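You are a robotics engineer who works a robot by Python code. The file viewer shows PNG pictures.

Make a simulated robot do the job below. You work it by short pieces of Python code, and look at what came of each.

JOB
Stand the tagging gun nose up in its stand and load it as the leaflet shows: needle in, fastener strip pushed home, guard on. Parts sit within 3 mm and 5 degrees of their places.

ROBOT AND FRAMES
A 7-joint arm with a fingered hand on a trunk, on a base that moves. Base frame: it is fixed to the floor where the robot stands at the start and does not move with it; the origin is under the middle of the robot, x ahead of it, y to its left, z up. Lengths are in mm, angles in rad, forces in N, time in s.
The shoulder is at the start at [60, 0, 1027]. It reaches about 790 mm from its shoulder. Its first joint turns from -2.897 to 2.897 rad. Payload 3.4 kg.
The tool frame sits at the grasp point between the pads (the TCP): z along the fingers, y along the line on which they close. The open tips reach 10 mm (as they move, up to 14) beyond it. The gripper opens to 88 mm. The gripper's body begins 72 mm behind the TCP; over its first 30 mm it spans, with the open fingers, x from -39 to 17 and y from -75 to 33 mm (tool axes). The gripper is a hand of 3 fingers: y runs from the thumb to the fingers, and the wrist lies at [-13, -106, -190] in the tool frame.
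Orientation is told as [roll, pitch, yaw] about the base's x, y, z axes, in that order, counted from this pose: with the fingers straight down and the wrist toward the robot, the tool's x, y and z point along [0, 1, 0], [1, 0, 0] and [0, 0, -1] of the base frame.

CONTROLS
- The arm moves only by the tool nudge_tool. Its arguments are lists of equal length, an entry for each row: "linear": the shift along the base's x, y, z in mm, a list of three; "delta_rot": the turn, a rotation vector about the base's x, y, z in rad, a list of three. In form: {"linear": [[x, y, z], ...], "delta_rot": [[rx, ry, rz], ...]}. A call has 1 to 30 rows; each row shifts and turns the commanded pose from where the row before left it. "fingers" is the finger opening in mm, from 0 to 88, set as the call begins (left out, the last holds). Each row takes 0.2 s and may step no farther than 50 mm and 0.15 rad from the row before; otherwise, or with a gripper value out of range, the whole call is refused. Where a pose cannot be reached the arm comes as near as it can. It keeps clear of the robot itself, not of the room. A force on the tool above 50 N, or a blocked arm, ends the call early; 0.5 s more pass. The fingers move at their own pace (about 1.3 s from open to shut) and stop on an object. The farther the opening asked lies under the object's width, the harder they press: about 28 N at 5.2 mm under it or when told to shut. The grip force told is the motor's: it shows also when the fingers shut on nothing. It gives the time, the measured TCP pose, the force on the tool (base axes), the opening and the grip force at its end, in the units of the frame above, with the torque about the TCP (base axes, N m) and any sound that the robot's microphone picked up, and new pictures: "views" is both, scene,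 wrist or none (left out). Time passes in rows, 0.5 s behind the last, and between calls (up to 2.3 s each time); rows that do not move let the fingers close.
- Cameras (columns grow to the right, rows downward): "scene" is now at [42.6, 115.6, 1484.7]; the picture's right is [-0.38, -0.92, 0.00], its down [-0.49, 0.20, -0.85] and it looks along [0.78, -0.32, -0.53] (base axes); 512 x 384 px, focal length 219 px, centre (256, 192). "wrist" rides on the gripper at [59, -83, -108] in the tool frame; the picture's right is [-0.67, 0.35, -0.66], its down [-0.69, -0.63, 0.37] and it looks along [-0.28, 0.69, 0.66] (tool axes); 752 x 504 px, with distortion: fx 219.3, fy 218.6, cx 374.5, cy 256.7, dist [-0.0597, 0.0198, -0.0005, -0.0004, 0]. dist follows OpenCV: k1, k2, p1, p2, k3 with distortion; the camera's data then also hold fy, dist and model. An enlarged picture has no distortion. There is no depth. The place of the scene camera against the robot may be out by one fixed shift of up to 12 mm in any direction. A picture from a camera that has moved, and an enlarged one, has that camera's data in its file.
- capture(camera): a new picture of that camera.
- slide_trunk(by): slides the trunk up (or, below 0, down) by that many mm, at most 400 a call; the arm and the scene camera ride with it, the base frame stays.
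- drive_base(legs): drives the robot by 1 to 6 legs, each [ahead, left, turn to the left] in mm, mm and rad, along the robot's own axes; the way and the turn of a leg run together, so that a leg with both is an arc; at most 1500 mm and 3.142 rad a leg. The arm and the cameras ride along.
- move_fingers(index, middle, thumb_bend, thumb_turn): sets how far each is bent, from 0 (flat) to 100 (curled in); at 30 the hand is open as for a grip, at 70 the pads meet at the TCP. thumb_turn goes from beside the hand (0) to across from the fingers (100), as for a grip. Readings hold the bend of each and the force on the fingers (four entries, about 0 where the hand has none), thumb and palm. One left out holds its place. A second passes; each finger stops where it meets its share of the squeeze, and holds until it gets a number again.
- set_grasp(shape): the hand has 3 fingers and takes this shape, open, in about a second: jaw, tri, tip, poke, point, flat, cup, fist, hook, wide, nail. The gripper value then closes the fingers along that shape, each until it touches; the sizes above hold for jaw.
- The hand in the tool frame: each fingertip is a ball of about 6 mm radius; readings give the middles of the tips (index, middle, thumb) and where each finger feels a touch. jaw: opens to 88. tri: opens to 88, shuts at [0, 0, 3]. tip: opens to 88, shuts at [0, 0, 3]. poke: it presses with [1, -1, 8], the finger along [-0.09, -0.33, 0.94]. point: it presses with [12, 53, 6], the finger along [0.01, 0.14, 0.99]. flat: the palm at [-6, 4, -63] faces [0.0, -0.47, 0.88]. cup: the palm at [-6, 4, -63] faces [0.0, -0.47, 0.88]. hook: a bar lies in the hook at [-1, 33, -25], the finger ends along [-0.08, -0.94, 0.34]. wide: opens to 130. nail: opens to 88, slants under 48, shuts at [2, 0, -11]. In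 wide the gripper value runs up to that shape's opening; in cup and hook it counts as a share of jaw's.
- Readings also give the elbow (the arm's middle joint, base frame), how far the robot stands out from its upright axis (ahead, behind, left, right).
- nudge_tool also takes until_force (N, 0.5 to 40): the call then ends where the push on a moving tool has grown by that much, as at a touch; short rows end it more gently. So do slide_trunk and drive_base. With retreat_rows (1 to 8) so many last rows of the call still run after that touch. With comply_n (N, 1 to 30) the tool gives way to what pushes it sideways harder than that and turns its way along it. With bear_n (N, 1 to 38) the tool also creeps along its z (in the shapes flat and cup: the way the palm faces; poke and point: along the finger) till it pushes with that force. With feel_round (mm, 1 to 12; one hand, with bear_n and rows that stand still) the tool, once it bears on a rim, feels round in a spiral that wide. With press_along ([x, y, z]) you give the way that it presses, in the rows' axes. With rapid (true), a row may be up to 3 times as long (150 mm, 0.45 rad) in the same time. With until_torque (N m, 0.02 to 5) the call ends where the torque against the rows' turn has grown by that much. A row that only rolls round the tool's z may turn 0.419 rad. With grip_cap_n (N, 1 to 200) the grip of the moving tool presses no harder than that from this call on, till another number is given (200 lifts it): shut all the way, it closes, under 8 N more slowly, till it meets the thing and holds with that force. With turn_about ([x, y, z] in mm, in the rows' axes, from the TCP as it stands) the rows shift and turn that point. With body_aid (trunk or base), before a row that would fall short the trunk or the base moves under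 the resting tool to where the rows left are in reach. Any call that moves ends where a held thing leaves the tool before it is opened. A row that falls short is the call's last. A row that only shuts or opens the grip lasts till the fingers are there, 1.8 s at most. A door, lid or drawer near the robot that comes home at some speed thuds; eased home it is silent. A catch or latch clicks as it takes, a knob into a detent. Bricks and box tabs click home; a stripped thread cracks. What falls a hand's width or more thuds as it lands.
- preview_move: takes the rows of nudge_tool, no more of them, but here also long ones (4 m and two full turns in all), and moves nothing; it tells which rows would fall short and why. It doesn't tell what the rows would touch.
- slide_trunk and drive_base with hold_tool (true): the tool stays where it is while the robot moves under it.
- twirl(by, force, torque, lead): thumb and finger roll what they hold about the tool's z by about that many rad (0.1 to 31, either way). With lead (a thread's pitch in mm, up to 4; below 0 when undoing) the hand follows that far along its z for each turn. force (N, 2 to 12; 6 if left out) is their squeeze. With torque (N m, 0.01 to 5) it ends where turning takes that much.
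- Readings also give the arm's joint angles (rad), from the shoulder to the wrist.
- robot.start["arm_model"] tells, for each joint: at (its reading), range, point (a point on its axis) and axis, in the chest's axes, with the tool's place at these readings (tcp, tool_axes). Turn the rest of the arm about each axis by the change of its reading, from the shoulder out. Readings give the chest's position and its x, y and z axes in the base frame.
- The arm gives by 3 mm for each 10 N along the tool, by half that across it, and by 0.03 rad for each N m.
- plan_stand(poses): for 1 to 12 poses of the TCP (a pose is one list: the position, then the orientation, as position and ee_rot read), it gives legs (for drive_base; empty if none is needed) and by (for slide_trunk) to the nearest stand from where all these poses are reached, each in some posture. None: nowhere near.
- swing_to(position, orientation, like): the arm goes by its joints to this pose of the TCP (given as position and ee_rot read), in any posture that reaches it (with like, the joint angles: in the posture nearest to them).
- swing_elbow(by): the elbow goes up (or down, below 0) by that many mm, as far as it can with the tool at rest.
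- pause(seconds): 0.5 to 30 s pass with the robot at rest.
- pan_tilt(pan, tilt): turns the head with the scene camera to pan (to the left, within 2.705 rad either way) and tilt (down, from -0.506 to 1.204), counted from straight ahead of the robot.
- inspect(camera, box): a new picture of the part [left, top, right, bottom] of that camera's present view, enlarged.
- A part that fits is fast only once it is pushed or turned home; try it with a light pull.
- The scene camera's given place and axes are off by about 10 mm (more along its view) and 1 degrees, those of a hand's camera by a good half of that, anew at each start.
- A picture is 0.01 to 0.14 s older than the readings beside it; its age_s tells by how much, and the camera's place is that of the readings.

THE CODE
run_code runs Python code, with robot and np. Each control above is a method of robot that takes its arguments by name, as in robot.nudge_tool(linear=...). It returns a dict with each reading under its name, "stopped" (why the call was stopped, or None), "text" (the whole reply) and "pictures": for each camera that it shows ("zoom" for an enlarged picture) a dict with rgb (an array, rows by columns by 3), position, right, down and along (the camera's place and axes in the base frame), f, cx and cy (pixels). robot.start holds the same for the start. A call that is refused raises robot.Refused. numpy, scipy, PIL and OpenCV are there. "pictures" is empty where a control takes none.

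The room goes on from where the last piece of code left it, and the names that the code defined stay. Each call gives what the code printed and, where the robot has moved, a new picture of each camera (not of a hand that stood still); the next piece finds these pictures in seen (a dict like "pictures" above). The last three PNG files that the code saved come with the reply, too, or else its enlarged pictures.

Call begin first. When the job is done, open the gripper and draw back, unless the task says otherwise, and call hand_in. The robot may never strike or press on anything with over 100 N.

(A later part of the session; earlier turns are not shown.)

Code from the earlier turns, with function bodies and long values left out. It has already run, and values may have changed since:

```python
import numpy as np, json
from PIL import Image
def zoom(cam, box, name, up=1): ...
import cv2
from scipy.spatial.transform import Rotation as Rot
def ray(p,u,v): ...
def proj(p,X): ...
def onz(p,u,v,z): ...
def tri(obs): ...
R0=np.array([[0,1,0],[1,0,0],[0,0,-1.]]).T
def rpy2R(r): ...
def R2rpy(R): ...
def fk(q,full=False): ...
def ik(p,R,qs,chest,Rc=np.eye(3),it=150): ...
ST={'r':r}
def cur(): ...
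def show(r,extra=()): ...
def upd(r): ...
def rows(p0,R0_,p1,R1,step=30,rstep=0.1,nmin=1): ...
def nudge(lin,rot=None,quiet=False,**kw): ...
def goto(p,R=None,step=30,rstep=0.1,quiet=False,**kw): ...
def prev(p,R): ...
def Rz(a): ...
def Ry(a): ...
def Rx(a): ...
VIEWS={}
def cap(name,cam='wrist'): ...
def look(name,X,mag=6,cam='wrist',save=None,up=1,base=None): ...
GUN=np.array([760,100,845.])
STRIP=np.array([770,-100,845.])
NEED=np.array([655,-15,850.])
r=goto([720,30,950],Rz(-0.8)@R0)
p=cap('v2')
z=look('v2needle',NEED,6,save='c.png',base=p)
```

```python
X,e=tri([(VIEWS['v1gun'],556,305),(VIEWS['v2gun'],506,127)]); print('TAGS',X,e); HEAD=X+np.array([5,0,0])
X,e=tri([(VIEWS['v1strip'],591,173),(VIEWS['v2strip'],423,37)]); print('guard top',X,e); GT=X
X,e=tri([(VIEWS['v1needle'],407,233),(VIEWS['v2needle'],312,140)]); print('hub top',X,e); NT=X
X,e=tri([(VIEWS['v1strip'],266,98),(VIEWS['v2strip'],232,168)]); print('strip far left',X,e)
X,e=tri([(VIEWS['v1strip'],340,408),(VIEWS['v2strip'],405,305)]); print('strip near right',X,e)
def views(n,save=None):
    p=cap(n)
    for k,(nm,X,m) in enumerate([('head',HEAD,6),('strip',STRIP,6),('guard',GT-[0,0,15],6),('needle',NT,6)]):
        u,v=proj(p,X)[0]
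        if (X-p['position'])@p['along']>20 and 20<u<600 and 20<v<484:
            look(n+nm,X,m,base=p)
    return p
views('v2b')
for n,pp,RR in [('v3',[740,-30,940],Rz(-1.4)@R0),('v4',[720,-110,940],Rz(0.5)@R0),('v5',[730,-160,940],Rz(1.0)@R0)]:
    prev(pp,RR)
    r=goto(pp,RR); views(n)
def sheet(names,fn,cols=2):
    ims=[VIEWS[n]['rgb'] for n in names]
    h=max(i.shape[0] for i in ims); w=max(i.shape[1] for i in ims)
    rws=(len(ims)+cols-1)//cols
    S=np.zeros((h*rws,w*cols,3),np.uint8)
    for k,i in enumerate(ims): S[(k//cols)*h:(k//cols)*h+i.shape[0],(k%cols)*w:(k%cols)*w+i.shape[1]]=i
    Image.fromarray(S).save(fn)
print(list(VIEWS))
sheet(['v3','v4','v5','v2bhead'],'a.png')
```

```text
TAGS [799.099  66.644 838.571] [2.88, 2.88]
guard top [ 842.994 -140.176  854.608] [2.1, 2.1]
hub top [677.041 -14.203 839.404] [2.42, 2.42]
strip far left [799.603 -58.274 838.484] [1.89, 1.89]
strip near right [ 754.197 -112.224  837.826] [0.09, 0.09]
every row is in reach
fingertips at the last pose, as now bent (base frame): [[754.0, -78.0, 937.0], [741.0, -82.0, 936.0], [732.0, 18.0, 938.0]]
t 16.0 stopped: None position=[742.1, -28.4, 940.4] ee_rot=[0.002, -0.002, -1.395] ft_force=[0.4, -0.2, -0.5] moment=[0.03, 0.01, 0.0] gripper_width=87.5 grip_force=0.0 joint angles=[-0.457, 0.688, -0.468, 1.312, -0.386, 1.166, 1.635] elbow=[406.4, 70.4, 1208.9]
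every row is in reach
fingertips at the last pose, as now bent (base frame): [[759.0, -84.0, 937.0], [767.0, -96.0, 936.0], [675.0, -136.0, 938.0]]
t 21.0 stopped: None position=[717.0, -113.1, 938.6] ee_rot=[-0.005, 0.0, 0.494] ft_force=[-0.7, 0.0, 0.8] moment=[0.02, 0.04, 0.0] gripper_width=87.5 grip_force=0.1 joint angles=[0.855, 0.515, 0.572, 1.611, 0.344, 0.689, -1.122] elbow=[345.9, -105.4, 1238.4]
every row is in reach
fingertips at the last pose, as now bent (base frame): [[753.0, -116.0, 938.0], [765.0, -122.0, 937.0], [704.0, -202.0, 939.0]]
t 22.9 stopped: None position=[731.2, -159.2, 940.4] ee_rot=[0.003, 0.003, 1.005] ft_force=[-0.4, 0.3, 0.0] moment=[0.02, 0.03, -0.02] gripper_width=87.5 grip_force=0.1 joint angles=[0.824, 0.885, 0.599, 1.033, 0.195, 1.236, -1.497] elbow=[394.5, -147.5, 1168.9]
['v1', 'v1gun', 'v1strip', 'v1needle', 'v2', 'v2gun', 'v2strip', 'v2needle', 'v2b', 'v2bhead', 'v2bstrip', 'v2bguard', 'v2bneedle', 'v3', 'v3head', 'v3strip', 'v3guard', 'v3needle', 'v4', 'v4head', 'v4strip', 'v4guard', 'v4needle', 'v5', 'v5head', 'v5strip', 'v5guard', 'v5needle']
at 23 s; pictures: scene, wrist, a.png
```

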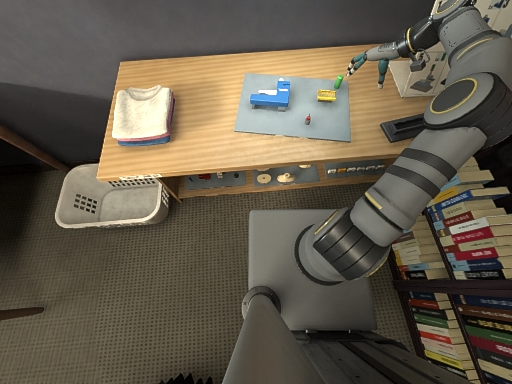

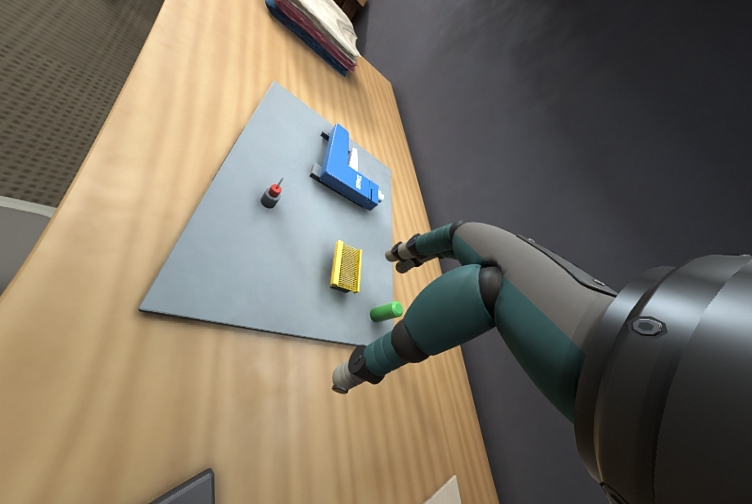

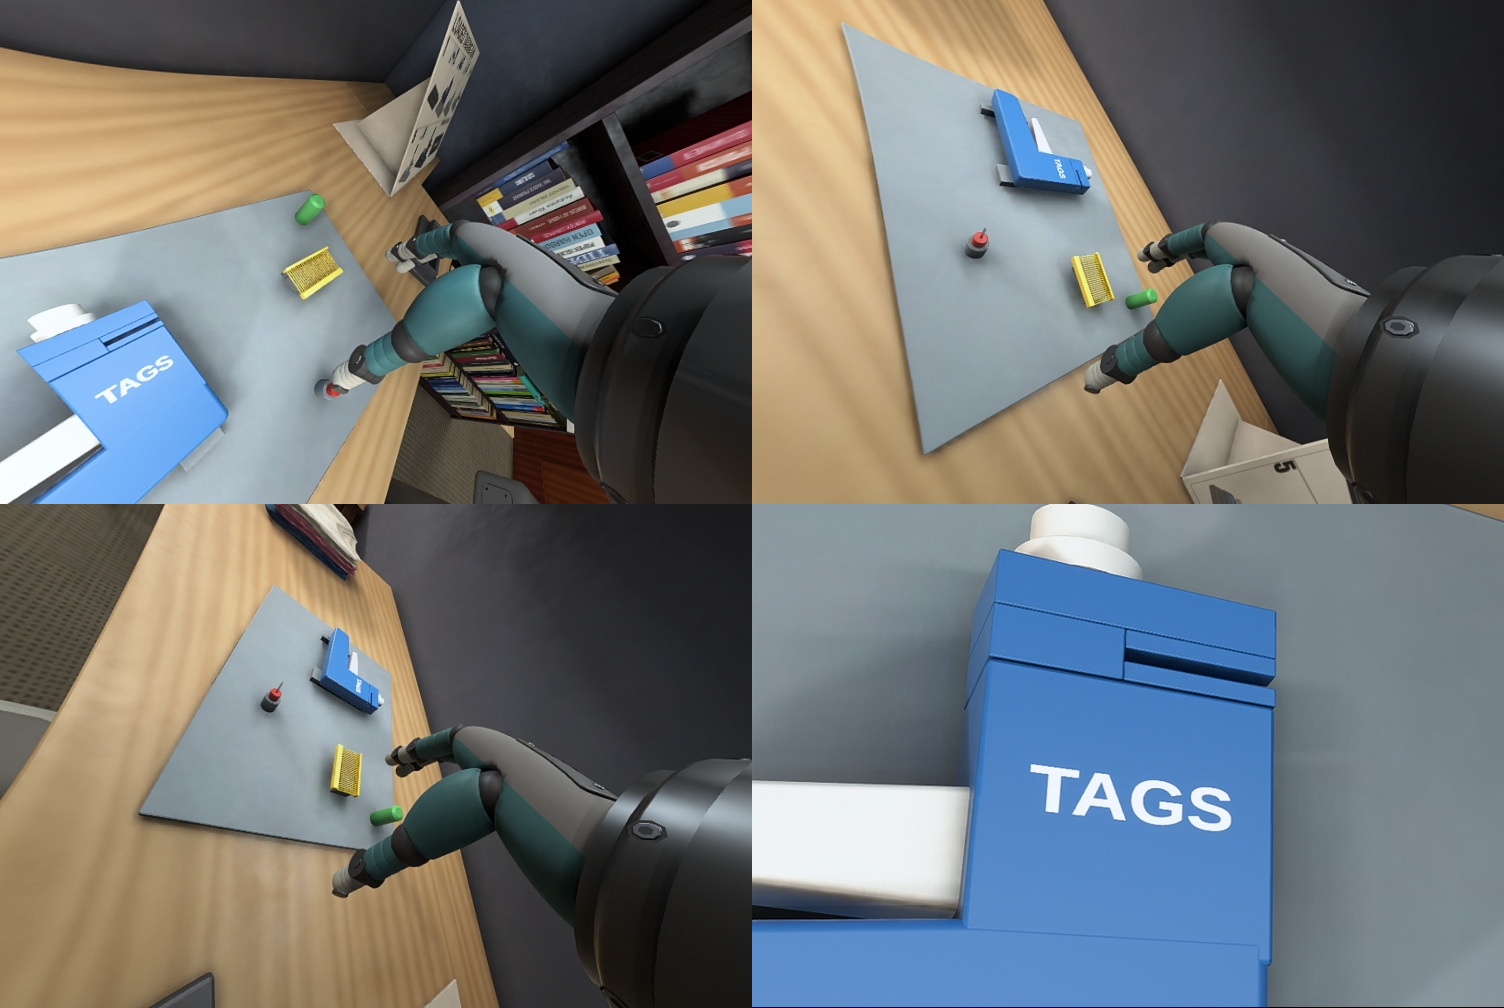

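```python
for n,pp,RR in [('v6',[720,-90,950],Rz(0.3)@Ry(-0.55)@R0),('v7',[720,-60,950],Rx(0.5)@R0),('v8',[720,-20,950],Rz(-0.3)@Rx(-0.45)@R0),('v9',[700,-60,930],Ry(0.4)@R0)]:
    prev(pp,RR)
    r=goto(pp,RR); views(n)
sheet(['v6','v7','v8','v9'],'a.png')
print(list(VIEWS))
```

```text
every row is in reach
fingertips at the last pose, as now bent (base frame): [[760.0, -73.0, 974.0], [765.0, -86.0, 973.0], [680.0, -103.0, 923.0]]
t 25.2 stopped: None position=[720.8, -91.5, 949.3] ee_rot=[0.007, -0.554, 0.295] ft_force=[0.3, -0.2, -0.6] moment=[0.05, -0.04, 0.0] gripper_width=87.5 grip_force=0.0 joint angles=[1.616, 1.066, 1.428, 2.073, 0.883, -0.051, -2.032] elbow=[254.7, -233.8, 1147.5]
every row is in reach
fingertips at the last pose, as now bent (base frame): [[769.0, -54.0, 951.0], [770.0, -65.0, 944.0], [670.0, -59.0, 950.0]]
t 27.4 stopped: None position=[719.1, -61.1, 950.5] ee_rot=[0.494, 0.008, 0.004] ft_force=[0.3, 0.7, -0.9] moment=[0.0, -0.01, -0.01] gripper_width=87.5 grip_force=0.0 joint angles=[0.866, 0.476, 0.572, 1.724, 0.663, 0.637, -0.705] elbow=[341.6, -95.8, 1247.0]
every row is in reach
fingertips at the last pose, as now bent (base frame): [[768.0, -29.0, 946.0], [765.0, -42.0, 951.0], [673.0, -4.0, 949.0]]
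t 30.3 stopped: None position=[721.0, -17.8, 951.4] ee_rot=[-0.442, -0.006, -0.296] ft_force=[0.2, -0.1, 1.2] moment=[0.02, 0.0, 0.0] gripper_width=87.5 grip_force=0.0 joint angles=[-0.326, 0.394, -0.161, 1.712, -0.866, 0.78, 0.895] elbow=[357.6, 36.5, 1255.7]
every row is in reach
fingertips at the last pose, as now bent (base frame): [[744.0, -55.0, 907.0], [744.0, -69.0, 906.0], [653.0, -60.0, 947.0]]
t 32.2 stopped: None position=[698.8, -60.1, 928.0] ee_rot=[-0.004, 0.397, 0.002] ft_force=[-0.1, 0.7, 0.3] moment=[0.02, 0.01, -0.02] gripper_width=87.5 grip_force=0.0 joint angles=[0.267, 0.492, 0.138, 1.504, -0.038, 0.904, -0.136] elbow=[380.5, -35.1, 1239.5]
['v1', 'v1gun', 'v1strip', 'v1needle', 'v2', 'v2gun', 'v2strip', 'v2needle', 'v2b', 'v2bhead', 'v2bstrip', 'v2bguard', 'v2bneedle', 'v3', 'v3head', 'v3strip', 'v3guard', 'v3needle', 'v4', 'v4head', 'v4strip', 'v4guard', 'v4needle', 'v5', 'v5head', 'v5strip', 'v5guard', 'v5needle', 'v6', 'v6head', 'v6strip', 'v6guard', 'v6needle', 'v7', 'v7head', 'v7strip', 'v7guard', 'v7needle', 'v8', 'v8head', 'v8strip', 'v8guard', 'v8needle', 'v9', 'v9head', 'v9strip', 'v9guard', 'v9needle']
at 32 s; pictures: scene, wrist, a.png
```

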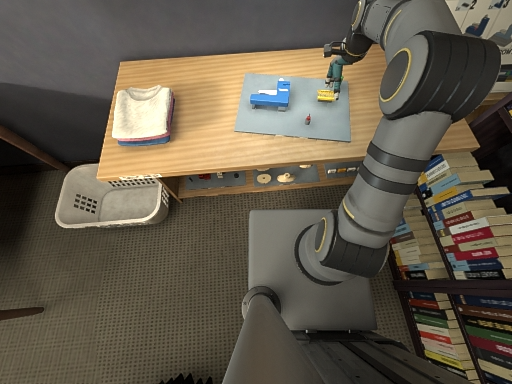

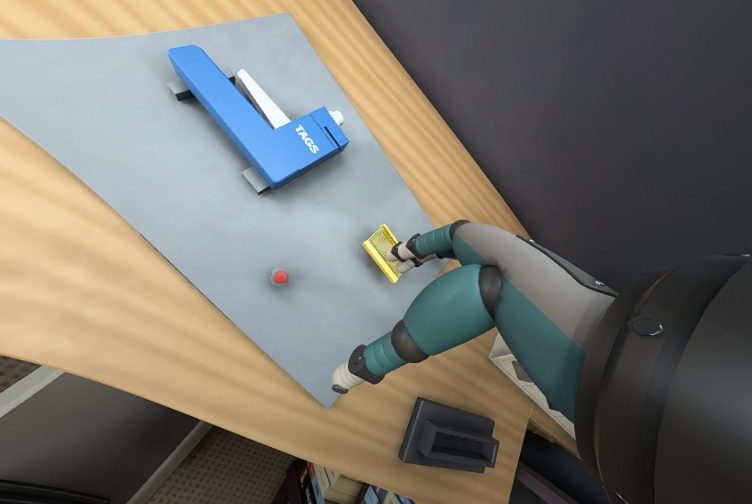

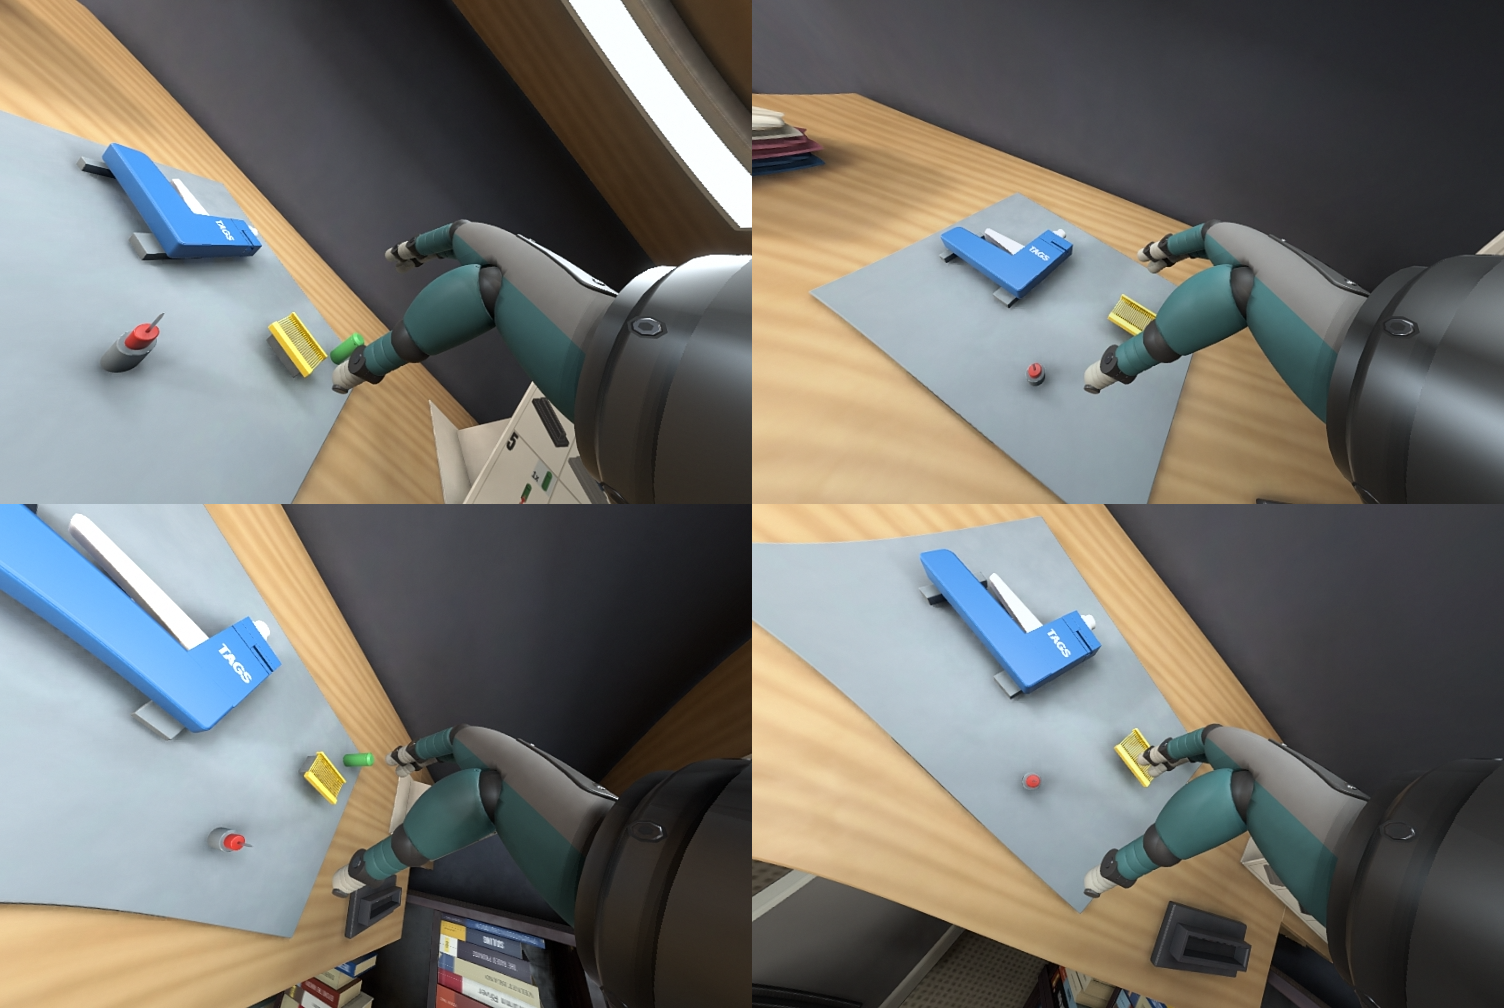

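```python
from scipy.optimize import least_squares
from scipy import ndimage as ndi
def cmask(rgb,kind):
    f=rgb.astype(float); r_,g,b=f[...,0],f[...,1],f[...,2]; s=f.sum(2)+1
    if kind=='green': return (g-np.maximum(r_,b))/s>0.075
    if kind=='red': return (r_-np.maximum(g,b))/s>0.16
    if kind=='yellow': return ((np.minimum(r_,g)-b)/s>0.19)&(g>0.68*r_)
    if kind=='blue': return (b-r_)/s>0.17
def biggest(m,close=0):
    mm=ndi.binary_closing(m,iterations=close) if close else m
    l,n=ndi.label(mm); 
    k=np.argmax(ndi.sum(mm,l,range(1,n+1)))+1
    return (l==k)&m
ANG=np.arange(24)*np.pi/12+0.05; DIRS=np.c_[np.cos(ANG),np.sin(ANG)]
def support(m):
    v,u=np.nonzero(m); return (np.c_[u+.5,v+.5]@DIRS.T).max(0)+0.3
def letters(p):
    f=p['rgb'].astype(float); bl=ndi.binary_fill_holes(biggest(cmask(p['rgb'],'blue')))
    w=bl&(f[...,0]>0.72*f[...,2])&(f[...,2]>120)
    l,n=ndi.label(w); a=ndi.sum(w,l,range(1,n+1)); idx=np.argsort(-a)[:4]+1
    return [np.array(ndi.center_of_mass(l==i))[::-1]+.5 for i in idx],a[idx-1]
OB={}
outs=[]
for n in ['v1gun','v2bhead','v3head','v4head','v5head','v6head','v7head','v8head','v9head']:
    p=VIEWS[n]; c,a=letters(p)
    c=sorted(c,key=lambda uv:-onz(p,*uv,840)[1]); OB[n]=('let',np.array(c)); print(n,np.round(c,1).tolist(),a)
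for n in ['v1strip','v2bguard','v3guard','v4guard','v5guard','v8guard']:
    m=biggest(cmask(VIEWS[n]['rgb'],'green'),2); OB[n+'|g']=('guard',support(m)); outs.append((n,m))
for n in ['v1needle','v4needle','v5needle','v6needle','v7needle','v8needle','v9needle']:
    m=biggest(cmask(VIEWS[n]['rgb'],'red'),2); OB[n+'|n']=('hub',support(m)); outs.append((n,m))
for n in ['v1strip','v2bstrip','v3strip','v4strip','v5strip','v6strip','v8strip']:
    m=biggest(cmask(VIEWS[n]['rgb'],'yellow'),4); OB[n+'|s']=('strip',support(m)); outs.append((n,m))
T=[]
for n,m in outs:
    im=VIEWS[n]['rgb'].copy(); e=m^ndi.binary_erosion(m,iterations=2); im[e]=[255,0,255]
    T.append(cv2.resize(im,(376,252),interpolation=cv2.INTER_AREA))
while len(T)%4: T.append(T[0]*0)
Image.fromarray(np.vstack([np.hstack(T[i:i+4]) for i in range(0,len(T),4)])).save('a.png')
```

```text
v1gun [[532.9, 277.6], [543.3, 294.5], [560.9, 313.3], [577.9, 332.7]] [245. 213. 211. 148.]
v2bhead [[302.1, 279.9], [348.3, 293.4], [404.5, 299.3], [458.5, 305.5]] [1211. 1115. 1020.  853.]
v3head [[324.5, 430.4], [436.6, 359.1], [540.6, 294.8]] [5090. 4979. 3999.]
v4head [[373.2, 215.3], [376.2, 239.0], [387.8, 270.9], [399.2, 303.1]] [491. 449. 415. 289.]
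v5head [[390.3, 225.9], [384.8, 239.5], [383.1, 261.0], [381.3, 282.8]] [264. 246. 223. 152.]
v6head [[354.2, 203.6], [366.3, 228.1], [390.6, 260.1], [414.9, 292.7]] [565. 517. 480. 331.]
v7head [[335.4, 236.8], [354.1, 255.3], [384.6, 273.8], [415.1, 292.6]] [553. 512. 463. 328.]
v8head [[307.6, 184.8], [341.9, 238.3], [392.3, 295.4], [439.4, 350.1]] [1729. 1614. 1415. 1257.]
v9head [[321.6, 200.8], [340.7, 237.9], [373.0, 279.7], [404.4, 321.2]] [997. 878. 873. 638.]
at 32 s; pictures: a.png
```

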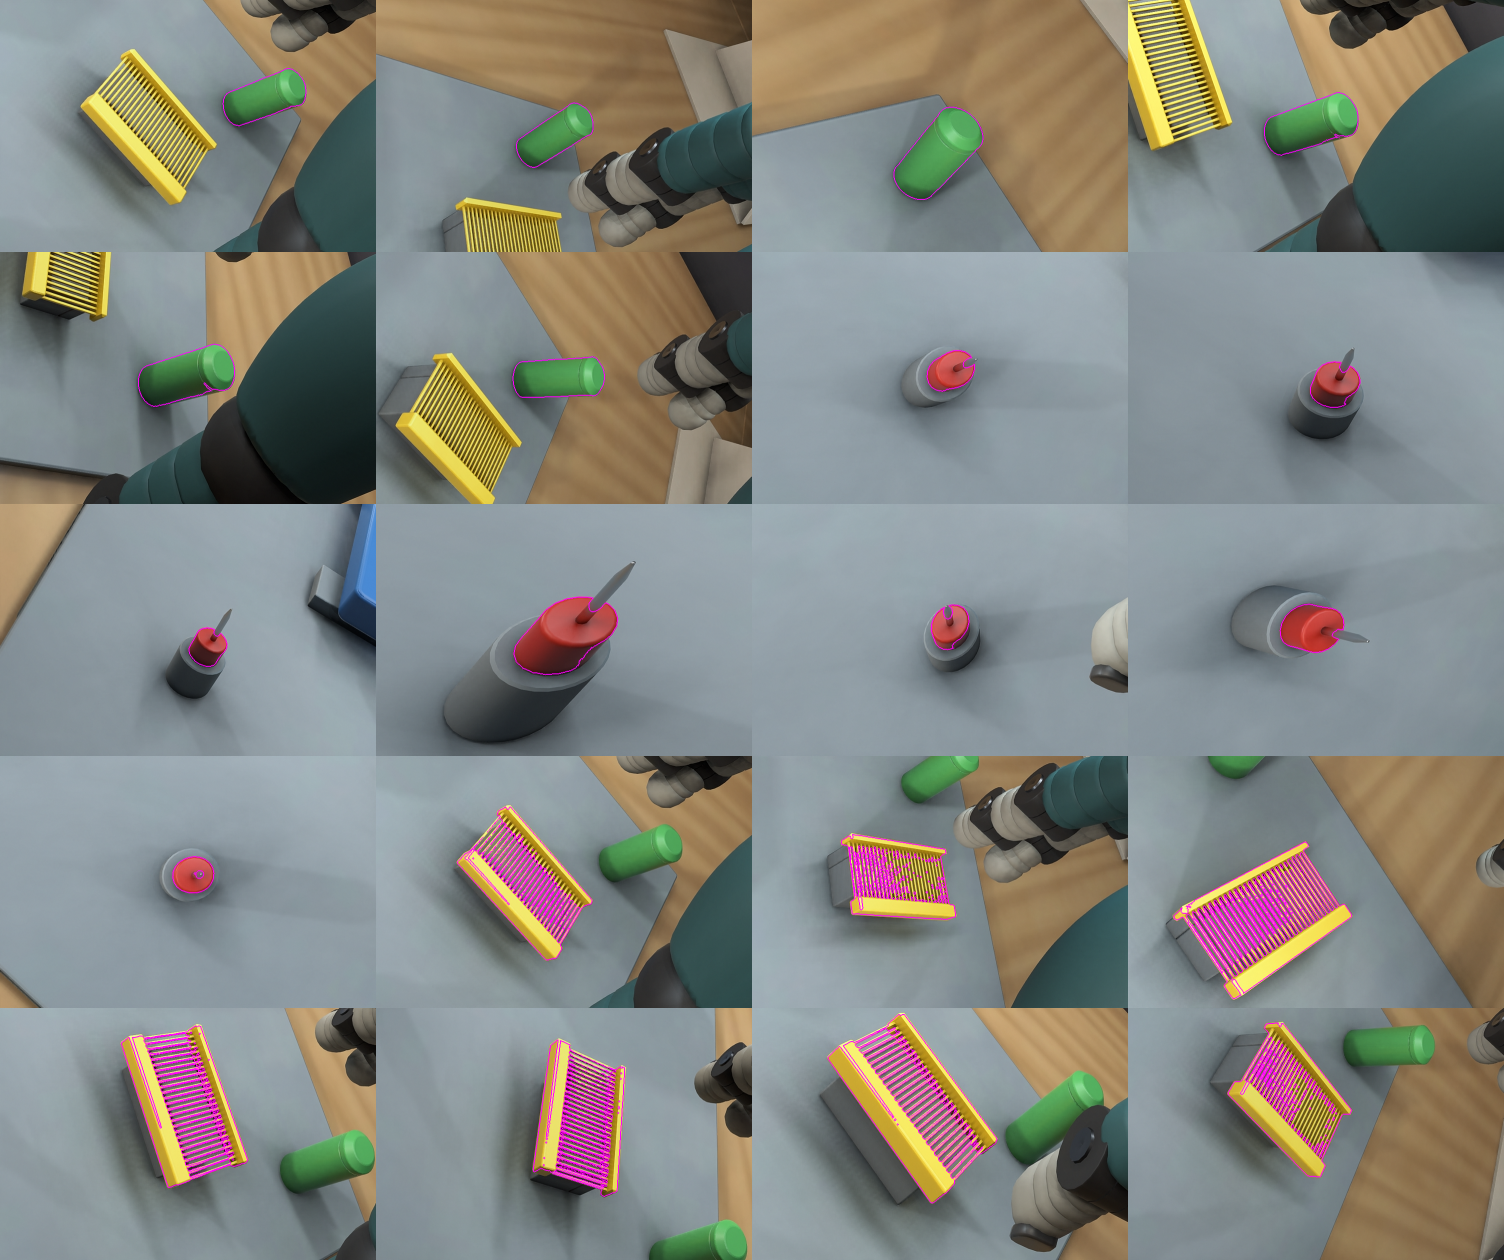

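```python
def corr(p,c,dv=None):
    Rc=np.c_[p['right'],p['down'],p['along']]
    U,_,Vt=np.linalg.svd(Rc); Rc=U@Vt
    c=np.array(c[:6]) if dv is None else np.array(c[:6])+dv
    q=dict(p); Rn=Rc@Rot.from_rotvec(c[3:6]).as_matrix()
    q['position']=p['position']+Rc@c[:3]; q['right'],q['down'],q['along']=Rn.T
    return q
TH=np.arange(48)*np.pi/24; CIRC=np.c_[np.cos(TH),np.sin(TH),0*TH]
def cyl(x,y,rz): return np.vstack([CIRC*r_+[x,y,z] for r_,z in rz])
def box(lo,hi): return np.array([[x,y,z] for x in (lo[0],hi[0]) for y in (lo[1],hi[1]) for z in (lo[2],hi[2])])
def guardpts(g): return cyl(g[0],g[1],[(g[4],g[2]),(g[4],g[3]-g[5]),(g[4]-g[5],g[3])])
def hubpts(h): return cyl(h[0],h[1],[(h[4],h[2]),(h[4],h[3]-.4),(h[4]-.4,h[3])])
def strip_local(s):
    L,W,tw,th,pw,ph=s
    return np.vstack([box([W/2-tw,-L/2,-th/2],[W/2,L/2,th/2]),box([-W/2,-L/2,-ph/2],[-W/2+pw,L/2,ph/2])])
def strippts(s): return strip_local(s[4:10])@Rz(s[3]).T+s[:3]
del OB['v3head']
vn=sorted({k[:2] for k in OB})
x0=np.r_[np.zeros(6), np.ravel([[800,78-7*i,838] for i in range(4)]), [843,-140,812,855,8,2],[677,-14,828,839,5.5],[778,-85,835,-0.1,55,35,2.5,8,7,6],np.zeros(6*len(vn))]
def unpack(x): return x[:6],x[6:18].reshape(4,3),x[18:24],x[24:29],x[29:39],x[39:].reshape(-1,6)
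def res(x,det=False,sp=0.2,sr=0.001):
    c,L,g,h,s,dv=unpack(x); out={}
    for k,(kind,o) in OB.items():
        p=corr(VIEWS[k.split('|')[0]],c,dv[vn.index(k[:2])])
        if kind=='let': out[k]=(proj(p,L)-o).ravel()/0.7
        else:
            P={'guard':guardpts(g),'hub':hubpts(h),'strip':strippts(s)}[kind]
            out[k]=((proj(p,P)@DIRS.T).max(0)-o)/2.0
    if det: return out
    return np.r_[np.concatenate(list(out.values())),(dv[:,:3]/sp).ravel(),(dv[:,3:]/sr).ravel()]
sol=least_squares(res,x0,loss='soft_l1',x_scale='jac')
c,L,g,h,s,dv=unpack(sol.x)
print('cam',c[:3],c[3:]*57.3);print('letters',L);print('guard',g);print('hub',h);print('strip',s);print(dv*[1,1,1,1000,1000,1000])
print({k:round(float(np.sqrt((v**2).mean())),2) for k,v in res(sol.x,True).items()})
cov=np.linalg.pinv(sol.jac.T@sol.jac); print('sd',np.sqrt(np.diag(cov))[:39])
CW=c.copy(); GUARD=g.copy(); HUB=h.copy(); STR=s.copy(); LET=L.copy()
```

```text
cam [-5.959 -4.488 -5.244] [-0.063  0.139  0.332]
letters [[802.576  87.277 838.94 ]
 [800.303  80.619 838.901]
 [799.422  71.992 838.873]
 [798.396  63.291 838.886]]
guard [ 845.293 -134.332  806.369  853.748   10.459    2.301]
hub [677.284  -5.948 826.267 837.036   5.954]
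strip [779.371 -80.267 831.489  -0.125  62.189  37.001  25.721   9.395  13.391   6.286]
[[-0.942 -0.457 -0.28   0.946 -1.658  0.912]
 [-0.063  0.443 -0.105 -2.803 -0.227 -0.713]
 [ 0.022 -0.159  0.091  1.003  0.198  0.102]
 [-0.023 -0.34   0.374  0.728 -0.025  1.066]
 [ 0.137 -0.142 -0.074  2.492  1.846  0.006]
 [ 0.13   0.467  0.162 -1.442  1.559 -3.292]
 [-0.006  0.198 -0.195 -0.987 -1.011 -1.273]
 [-0.201 -0.122  0.897  0.366 -3.066  0.482]
 [ 0.45   0.794 -0.141 -1.287  1.609  0.409]]
{'v1gun': 0.21, 'v2bhead': 0.15, 'v4head': 0.15, 'v5head': 0.18, 'v6head': 0.16, 'v7head': 0.18, 'v8head': 0.16, 'v9head': 0.25, 'v1strip|g': 0.16, 'v2bguard|g': 0.13, 'v3guard|g': 0.18, 'v4guard|g': 0.19, 'v5guard|g': 0.24, 'v8guard|g': 0.25, 'v1needle|n': 0.3, 'v4needle|n': 0.3, 'v5needle|n': 0.27, 'v6needle|n': 0.46, 'v7needle|n': 1.03, 'v8needle|n': 0.13, 'v9needle|n': 0.24, 'v1strip|s': 0.57, 'v2bstrip|s': 0.22, 'v3strip|s': 0.39, 'v4strip|s': 0.63, 'v5strip|s': 0.3, 'v6strip|s': 0.58, 'v8strip|s': 0.23}
code13:35: RuntimeWarning: invalid value encountered in sqrt
  cov=np.linalg.pinv(sol.jac.T@sol.jac); print('sd',np.sqrt(np.diag(cov))[:39])
sd [0.601 0.639 1.016 0.003 0.002 0.002 0.58  0.713 0.768 0.557 0.687 0.762 0.532 0.654 0.755 0.506 0.622 0.749 0.496 0.506 0.899 1.117 0.108 0.917
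 0.529 0.54  0.718 0.698 0.048 0.27  0.303 0.763 0.004 0.325 0.258 5.55  0.382   nan 0.401]
at 32 s; pictures: none, as the robot has not moved
```

```python
for n in ['v1','v2','v3','v4','v5','v6','v7','v8','v9']:
    p=VIEWS[n]; tp,tR=p['tool']
    Rc=np.c_[p['right'],p['down'],p['along']]
    Rl=tR.T@Rc
    if n=='v1': Rl0=Rl
    print(n,tR.T@(p['position']-tp),Rot.from_matrix(Rl0.T@Rl).as_rotvec()*1000)
for sp,sr in [(0.5,0.002),(1,0.003),(0.3,0.004),(2,0.006)]:
    so=least_squares(lambda x:res(x,False,sp,sr),sol.x,loss='soft_l1',x_scale='jac')
    c,L,g,h,s,dv=unpack(so.x)
    print(sp,sr,'cam',c[:3],c[3:]*57.3,'rms dv',np.sqrt((dv[:,:3]**2).mean()),np.sqrt((dv[:,3:]**2).mean()),'guard',g,'hub',h,'let',L[0])
for i in range(3):
    r=nudge([[0,0,0]],quiet=True); print(r['position'],r['ee_rot'],r['joint angles'],r['chest position'])
for i in range(3):
    r=nudge([[0,0,10]],quiet=True); print(r['position'],r['ee_rot'],r['joint angles'],r['chest position'])
    r=nudge([[0,0,-10]],quiet=True); print(r['position'],r['ee_rot'],r['joint angles'],r['chest position'])
```

```text
v1 [  58.967  -82.356 -107.654] [-0.  0. -0.]
v2 [  60.369  -82.299 -107.07 ] [ 0.924 -3.252 -1.165]
v3 [  57.403  -82.152 -107.75 ] [-3.013 -2.673 -1.243]
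v4 [  59.56   -82.917 -108.199] [-2.938 -5.164 -3.318]
v5 [  59.999  -82.998 -106.872] [-4.628 -3.609 -3.818]
v6 [  60.401  -82.565 -107.804] [-2.327 -4.154 -0.142]
v7 [  60.979  -81.581 -107.489] [-2.227 -1.064  0.167]
v8 [  59.677  -83.386 -107.676] [-3.737 -1.937 -0.828]
v9 [  60.238  -81.479 -107.478] [-2.155 -3.658 -1.607]
0.5 0.002 cam [-5.855 -4.223 -5.105] [0.017 0.094 0.194] rms dv 0.4463936729796806 0.0012521575898146327 guard [ 845.565 -134.09   806.385  853.716   10.453    2.255] hub [677.236  -6.227 826.263 837.013   5.952] let [802.303  87.361 838.792]
1 0.003 cam [-5.799 -4.018 -4.899] [0.071 0.071 0.124] rms dv 0.4969858442991948 0.0011239580748885873 guard [ 845.702 -133.941  806.469  853.765   10.444    2.251] hub [677.282  -6.433 826.281 837.023   5.948] let [802.159  87.32  838.746]
0.3 0.004 cam [-6.715 -4.491 -5.51 ] [-0.094  0.172  0.304] rms dv 0.2978334143809146 0.00213707770479675 guard [ 845.62  -134.34   805.162  852.618   10.49     2.217] hub [677.065  -5.551 825.315 836.096   5.971] let [802.791  87.909 837.964]
2 0.006 cam [-6.154 -3.879 -4.568] [0.102 0.112 0.104] rms dv 0.4983474279866093 0.0014024036638198808 guard [ 845.755 -133.797  806.393  853.622   10.431    2.238] hub [677.459  -6.479 826.008 836.74    5.942] let [802.204  87.263 838.566]
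[698.7, -59.9, 928.0] [-0.002, 0.397, 0.0] [0.269, 0.492, 0.138, 1.504, -0.038, 0.904, -0.136] [169.8, 0.4, 1026.6]
[698.7, -60.0, 928.0] [-0.004, 0.397, 0.0] [0.267, 0.492, 0.138, 1.504, -0.038, 0.904, -0.136] [169.8, 0.4, 1026.6]
[698.7, -60.0, 928.0] [-0.004, 0.397, 0.0] [0.267, 0.492, 0.138, 1.504, -0.04, 0.904, -0.134] [169.8, 0.4, 1026.6]
[697.8, -61.6, 937.5] [-0.004, 0.397, 0.0] [0.269, 0.482, 0.138, 1.492, -0.037, 0.927, -0.138] [169.8, 0.4, 1026.6]
[697.6, -61.8, 926.4] [-0.004, 0.397, 0.0] [0.269, 0.49, 0.136, 1.511, -0.038, 0.899, -0.138] [169.8, 0.4, 1026.6]
[696.9, -60.6, 938.0] [-0.004, 0.397, 0.0] [0.269, 0.476, 0.138, 1.497, -0.037, 0.927, -0.138] [169.7, 0.4, 1026.6]
[698.7, -61.6, 928.3] [-0.004, 0.397, 0.0] [0.267, 0.49, 0.136, 1.508, -0.038, 0.902, -0.136] [169.8, 0.4, 1026.6]
[700.3, -61.1, 938.8] [-0.004, 0.397, 0.0] [0.267, 0.48, 0.136, 1.487, -0.037, 0.932, -0.138] [169.8, 0.4, 1026.6]
[700.1, -60.7, 928.3] [-0.004, 0.397, 0.0] [0.265, 0.492, 0.134, 1.504, -0.038, 0.904, -0.136] [169.8, 0.4, 1026.6]
at 37 s; pictures: scene, wrist
```

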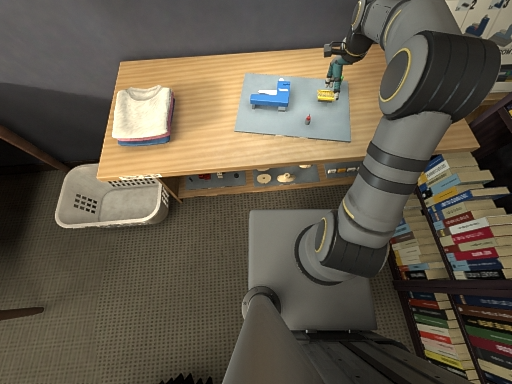

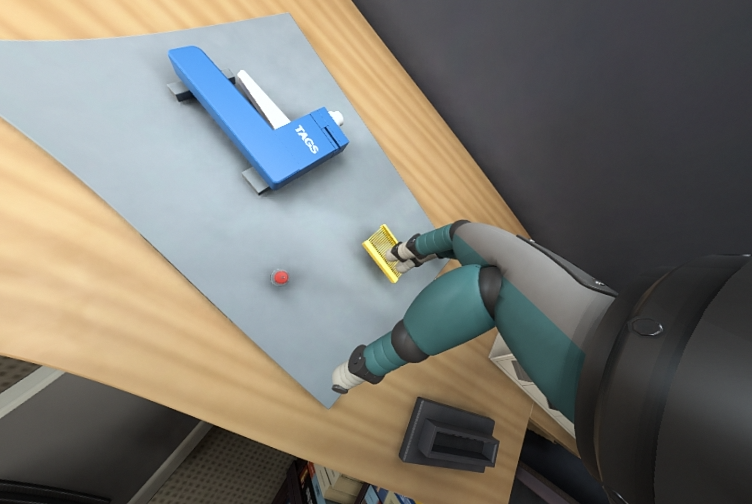

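```python
def letpix():
    z=robot.inspect(camera='wrist',box=[245,98,370,182])['pictures']['zoom']
    c,a=letters(z); c=np.array(sorted(c,key=lambda uv:uv[1])); return c.mean(0),z['position']
print(letpix())
for d in [[0,0,10],[10,0,0],[0,10,0],[-10,0,0],[0,-10,0],[0,0,20],[30,30,20]]:
    nudge([d],quiet=True); r=nudge([-np.array(d)],quiet=True)
    a=letpix(); r2=nudge([[0,0,0]]*3,quiet=True)
    print(d,a,r['position'],letpix(),r2['position'])
```

```text
(array([376.959, 250.593]), array([ 665. ,    0.9, 1058.7]))
[0, 0, 10] (array([386.682, 252.277]), array([ 662.5,   -0. , 1059.5])) [699.1, -59.5, 928.7] (array([388.118, 251.54 ]), array([ 662.3,    0.1, 1059.3])) [698.9, -59.4, 928.5]
[10, 0, 0] (array([380.777, 250.158]), array([ 663.5,   -0.3, 1061. ])) [698.8, -61.5, 929.0] (array([381.315, 248.487]), array([ 663.7,   -0.4, 1060.9])) [698.8, -61.6, 928.8]
[0, 10, 0] (array([382.302, 256.124]), array([ 665.3,   -0.1, 1060.8])) [699.1, -60.3, 929.3] (array([381.808, 256.557]), array([ 665.3,   -0. , 1060.9])) [699.2, -60.2, 929.4]
[-10, 0, 0] (array([379.382, 247.262]), array([ 664.2,   -0.6, 1059.3])) [700.0, -60.4, 927.7] (array([381.181, 247.437]), array([ 664. ,   -0.3, 1059. ])) [699.9, -60.1, 927.4]
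[0, -10, 0] (array([381.236, 246.253]), array([ 663.8,   -0.5, 1059. ])) [697.8, -59.8, 927.5] (array([381.307, 246.178]), array([ 663.8,   -0.5, 1059. ])) [697.7, -59.8, 927.5]
[0, 0, 20] (array([376.249, 243.804]), array([ 665.9,   -0.9, 1057.3])) [699.7, -61.1, 926.2] (array([376.205, 244.877]), array([ 665.9,   -0.9, 1057.5])) [699.7, -61.0, 926.4]
[30, 30, 20] (array([349.13 , 243.046]), array([ 668.9,   -4.8, 1059.6])) [703.6, -63.7, 928.8] (array([350.83 , 238.574]), array([ 669.4,   -2.9, 1057.9])) [703.8, -63.7, 928.6]
at 52 s; pictures: scene, wrist, 133_zoom.png, 136_zoom.png, 138_zoom.png
```

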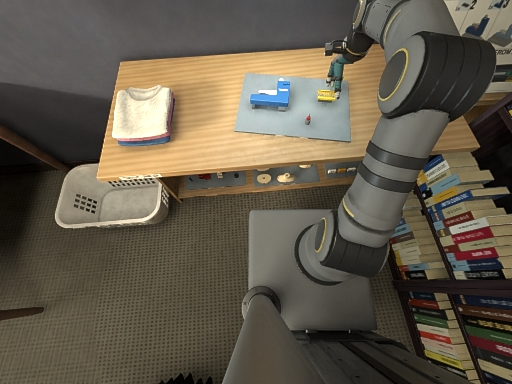

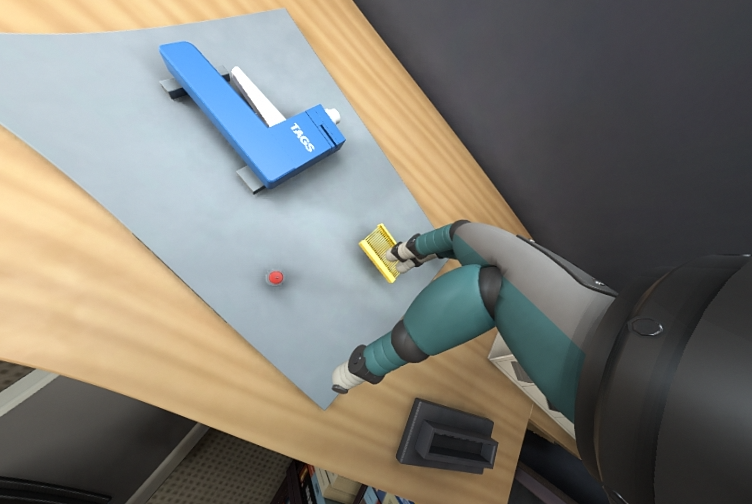

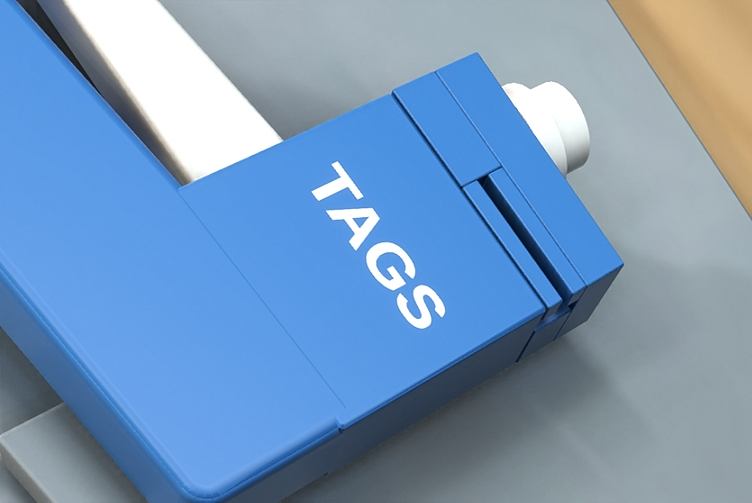

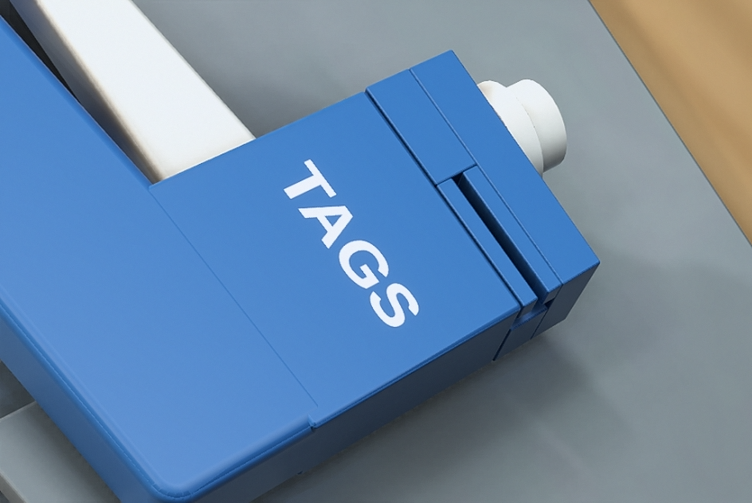

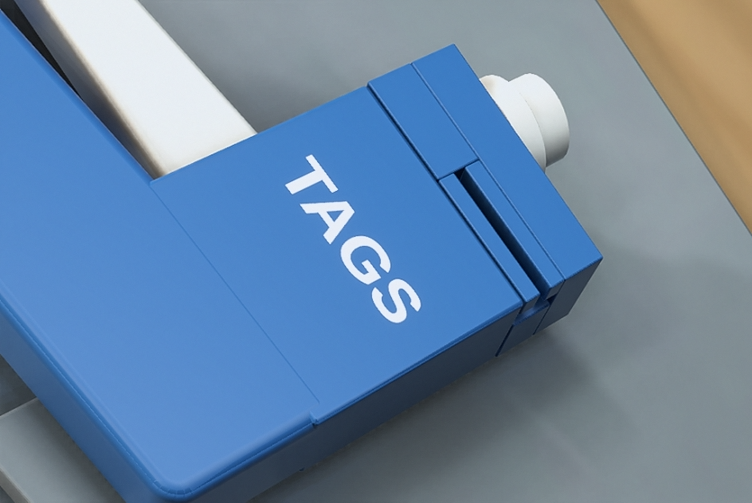

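```python
from PIL import ImageDraw
# nominal mount: mean over the views
Ls=[];Rs=[]
for n in vn:
    p=VIEWS[n]; tp,tR=p['tool']; Ls.append(tR.T@(p['position']-tp)); Rs.append(tR.T@np.c_[p['right'],p['down'],p['along']])
MT=np.mean(Ls,0); MR=Rot.from_matrix(Rs).mean().as_matrix(); print(MT,MR.T)
def fuse(p):
    if 'fused' in p: return p
    tp,tR=p['tool']; q=dict(p)
    q['position']=(p['position']+tp+tR@MT)/2
    Rm=Rot.from_matrix([np.c_[p['right'],p['down'],p['along']],tR@MR]).mean().as_matrix()
    q['right'],q['down'],q['along']=Rm.T; q['fused']=1
    return q
RAW=dict(VIEWS)
for k in list(VIEWS): VIEWS[k]=fuse(VIEWS[k])
sol=least_squares(lambda x:res(x,False,0.5,0.0015),sol.x,loss='soft_l1',x_scale='jac')
c,L,g,h,s,dv=unpack(sol.x)
print('cam',c[:3],c[3:]*57.3);print('letters',L);print('guard',g);print('hub',h);print('strip',s);print(dv*[1,1,1,1000,1000,1000])
CW=c.copy(); GUARD=g.copy(); HUB=h.copy(); STR=s.copy(); LET=L.copy(); DV={n:dv[i].copy() for i,n in enumerate(vn)}
def V(n):
    p=VIEWS[n]
    if p.get('cam')=='scene' : return p
    key=[k for k in DV if n.startswith(k) and not n[len(k):len(k)+1].isdigit()]
    return corr(fuse(p),CW,DV[key[0]] if key else None)
def rect(p,O,ex,ey,xr,yr,s=8,grid=10):
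    xs=xr[0]+(np.arange(int((xr[1]-xr[0])*s))+.5)/s; ys=yr[1]-(np.arange(int((yr[1]-yr[0])*s))+.5)/s
    Xg,Yg=np.meshgrid(xs,ys); P=np.array(O)+Xg[...,None]*np.array(ex)+Yg[...,None]*np.array(ey)
    uv=proj(p,P.reshape(-1,3)).reshape(*Xg.shape,2)-.5
    im=cv2.remap(p['rgb'],uv[...,0].astype('f4'),uv[...,1].astype('f4'),cv2.INTER_CUBIC)
    I=Image.fromarray(im); d=ImageDraw.Draw(I,'RGBA')
    if grid:
        for x in np.arange(np.ceil(xr[0]/grid)*grid,xr[1],grid):
            d.line([((x-xr[0])*s,0),((x-xr[0])*s,I.height)],fill=(255,255,0,70)); d.text(((x-xr[0])*s+2,2),f'{x:g}',fill=(255,0,0,255))
        for y in np.arange(np.ceil(yr[0]/grid)*grid,yr[1],grid):
            d.line([(0,(yr[1]-y)*s),(I.width,(yr[1]-y)*s)],fill=(255,255,0,70)); d.text((2,(yr[1]-y)*s+2),f'{y:g}',fill=(255,0,0,255))
    return np.array(I)
def sv(a,fn): Image.fromarray(a).save(fn)
def pix2pl(p,u,v,O,n):
    o,d=ray(p,u,v); return o+d*((np.array(O)-o)@n)/(d@n)
zf=LET[:,2].mean()
p=V('v1gun')
for uv in [(598,220),(674,312),(452,278),(465,428),(112,57)]: print(uv,onz(p,*uv,zf))
p=V('v2bhead')
for uv in [(247,45),(524,107),(215,424),(518,459),(374,125),(371,175)]: print(uv,onz(p,*uv,zf))
```

```text
[  59.732  -82.415 -107.555] [[-0.67   0.348 -0.656]
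 [-0.685 -0.63   0.366]
 [-0.286  0.694  0.661]]
cam [-5.333 -3.988 -3.348] [0.096 0.005 0.098]
letters [[802.142  86.286 839.322]
 [799.913  79.657 839.293]
 [799.076  71.078 839.276]
 [798.094  62.427 839.3  ]]
guard [ 845.6   -133.554  807.139  854.187   10.382    2.269]
hub [678.105  -7.009 827.06  837.74    5.909]
strip [779.87  -80.217 832.163  -0.12   61.737  36.728  26.155   9.29   32.519   6.246]
[[-0.375 -0.633 -0.211  0.74  -0.379  0.771]
 [-0.191  0.27  -0.193 -0.726 -0.309 -0.203]
 [ 0.29  -0.16   0.185  0.4    0.571  0.007]
 [ 0.053 -0.353  0.151  0.41   0.052  0.462]
 [ 0.328 -0.094 -0.061  0.459  1.24  -0.695]
 [-0.094  0.527  0.098 -0.813 -0.313 -0.611]
 [-0.108  0.003 -0.273 -0.014 -0.488 -0.234]
 [-0.503 -0.026  0.51   0.022 -1.381  0.221]
 [ 1.065  0.487 -0.098 -0.559  1.152  0.281]]
(598, 220) [846.262  91.316 839.298]
(674, 312) [839.958  46.454 839.298]
(452, 278) [778.587  99.425 839.298]
(465, 428) [740.582  60.224 839.298]
(112, 57) [756.877 190.921 839.298]
(247, 45) [845.619  91.83  839.298]
(524, 107) [840.34   46.201 839.298]
(215, 424) [777.842  99.284 839.298]
(518, 459) [769.351  55.487 839.298]
(374, 125) [832.693  73.223 839.298]
(371, 175) [822.606  74.482 839.298]
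at 52 s; pictures: none, as the robot has not moved
```

```python
ga=-0.117
gz=Rz(ga)@[1,0,0]; gx=Rz(ga)@[0,-1,0]; gy=np.array([0,0,-1.])
GO=np.array([840.2,46.3,zf])
a=rect(V('v1gun'),GO,gx,gz,(-145,10),(-105,25),s=7)
sv(a,'a.png')
sv(np.hstack([rect(V('v2bhead'),GO,gx,gz,(-50,5),(-35,20),s=14,grid=5),rect(V('v8head'),GO,gx,gz,(-50,5),(-35,20),s=14,grid=5)]),'b.png')
sv(np.hstack([rect(V(n),GO,gz,-gy,(-30,20),(-30,5),s=14,grid=5) for n in ['v5head','v4head']]),'c.png')
```

```text
at 52 s; pictures: a.png, b.png, c.png
```

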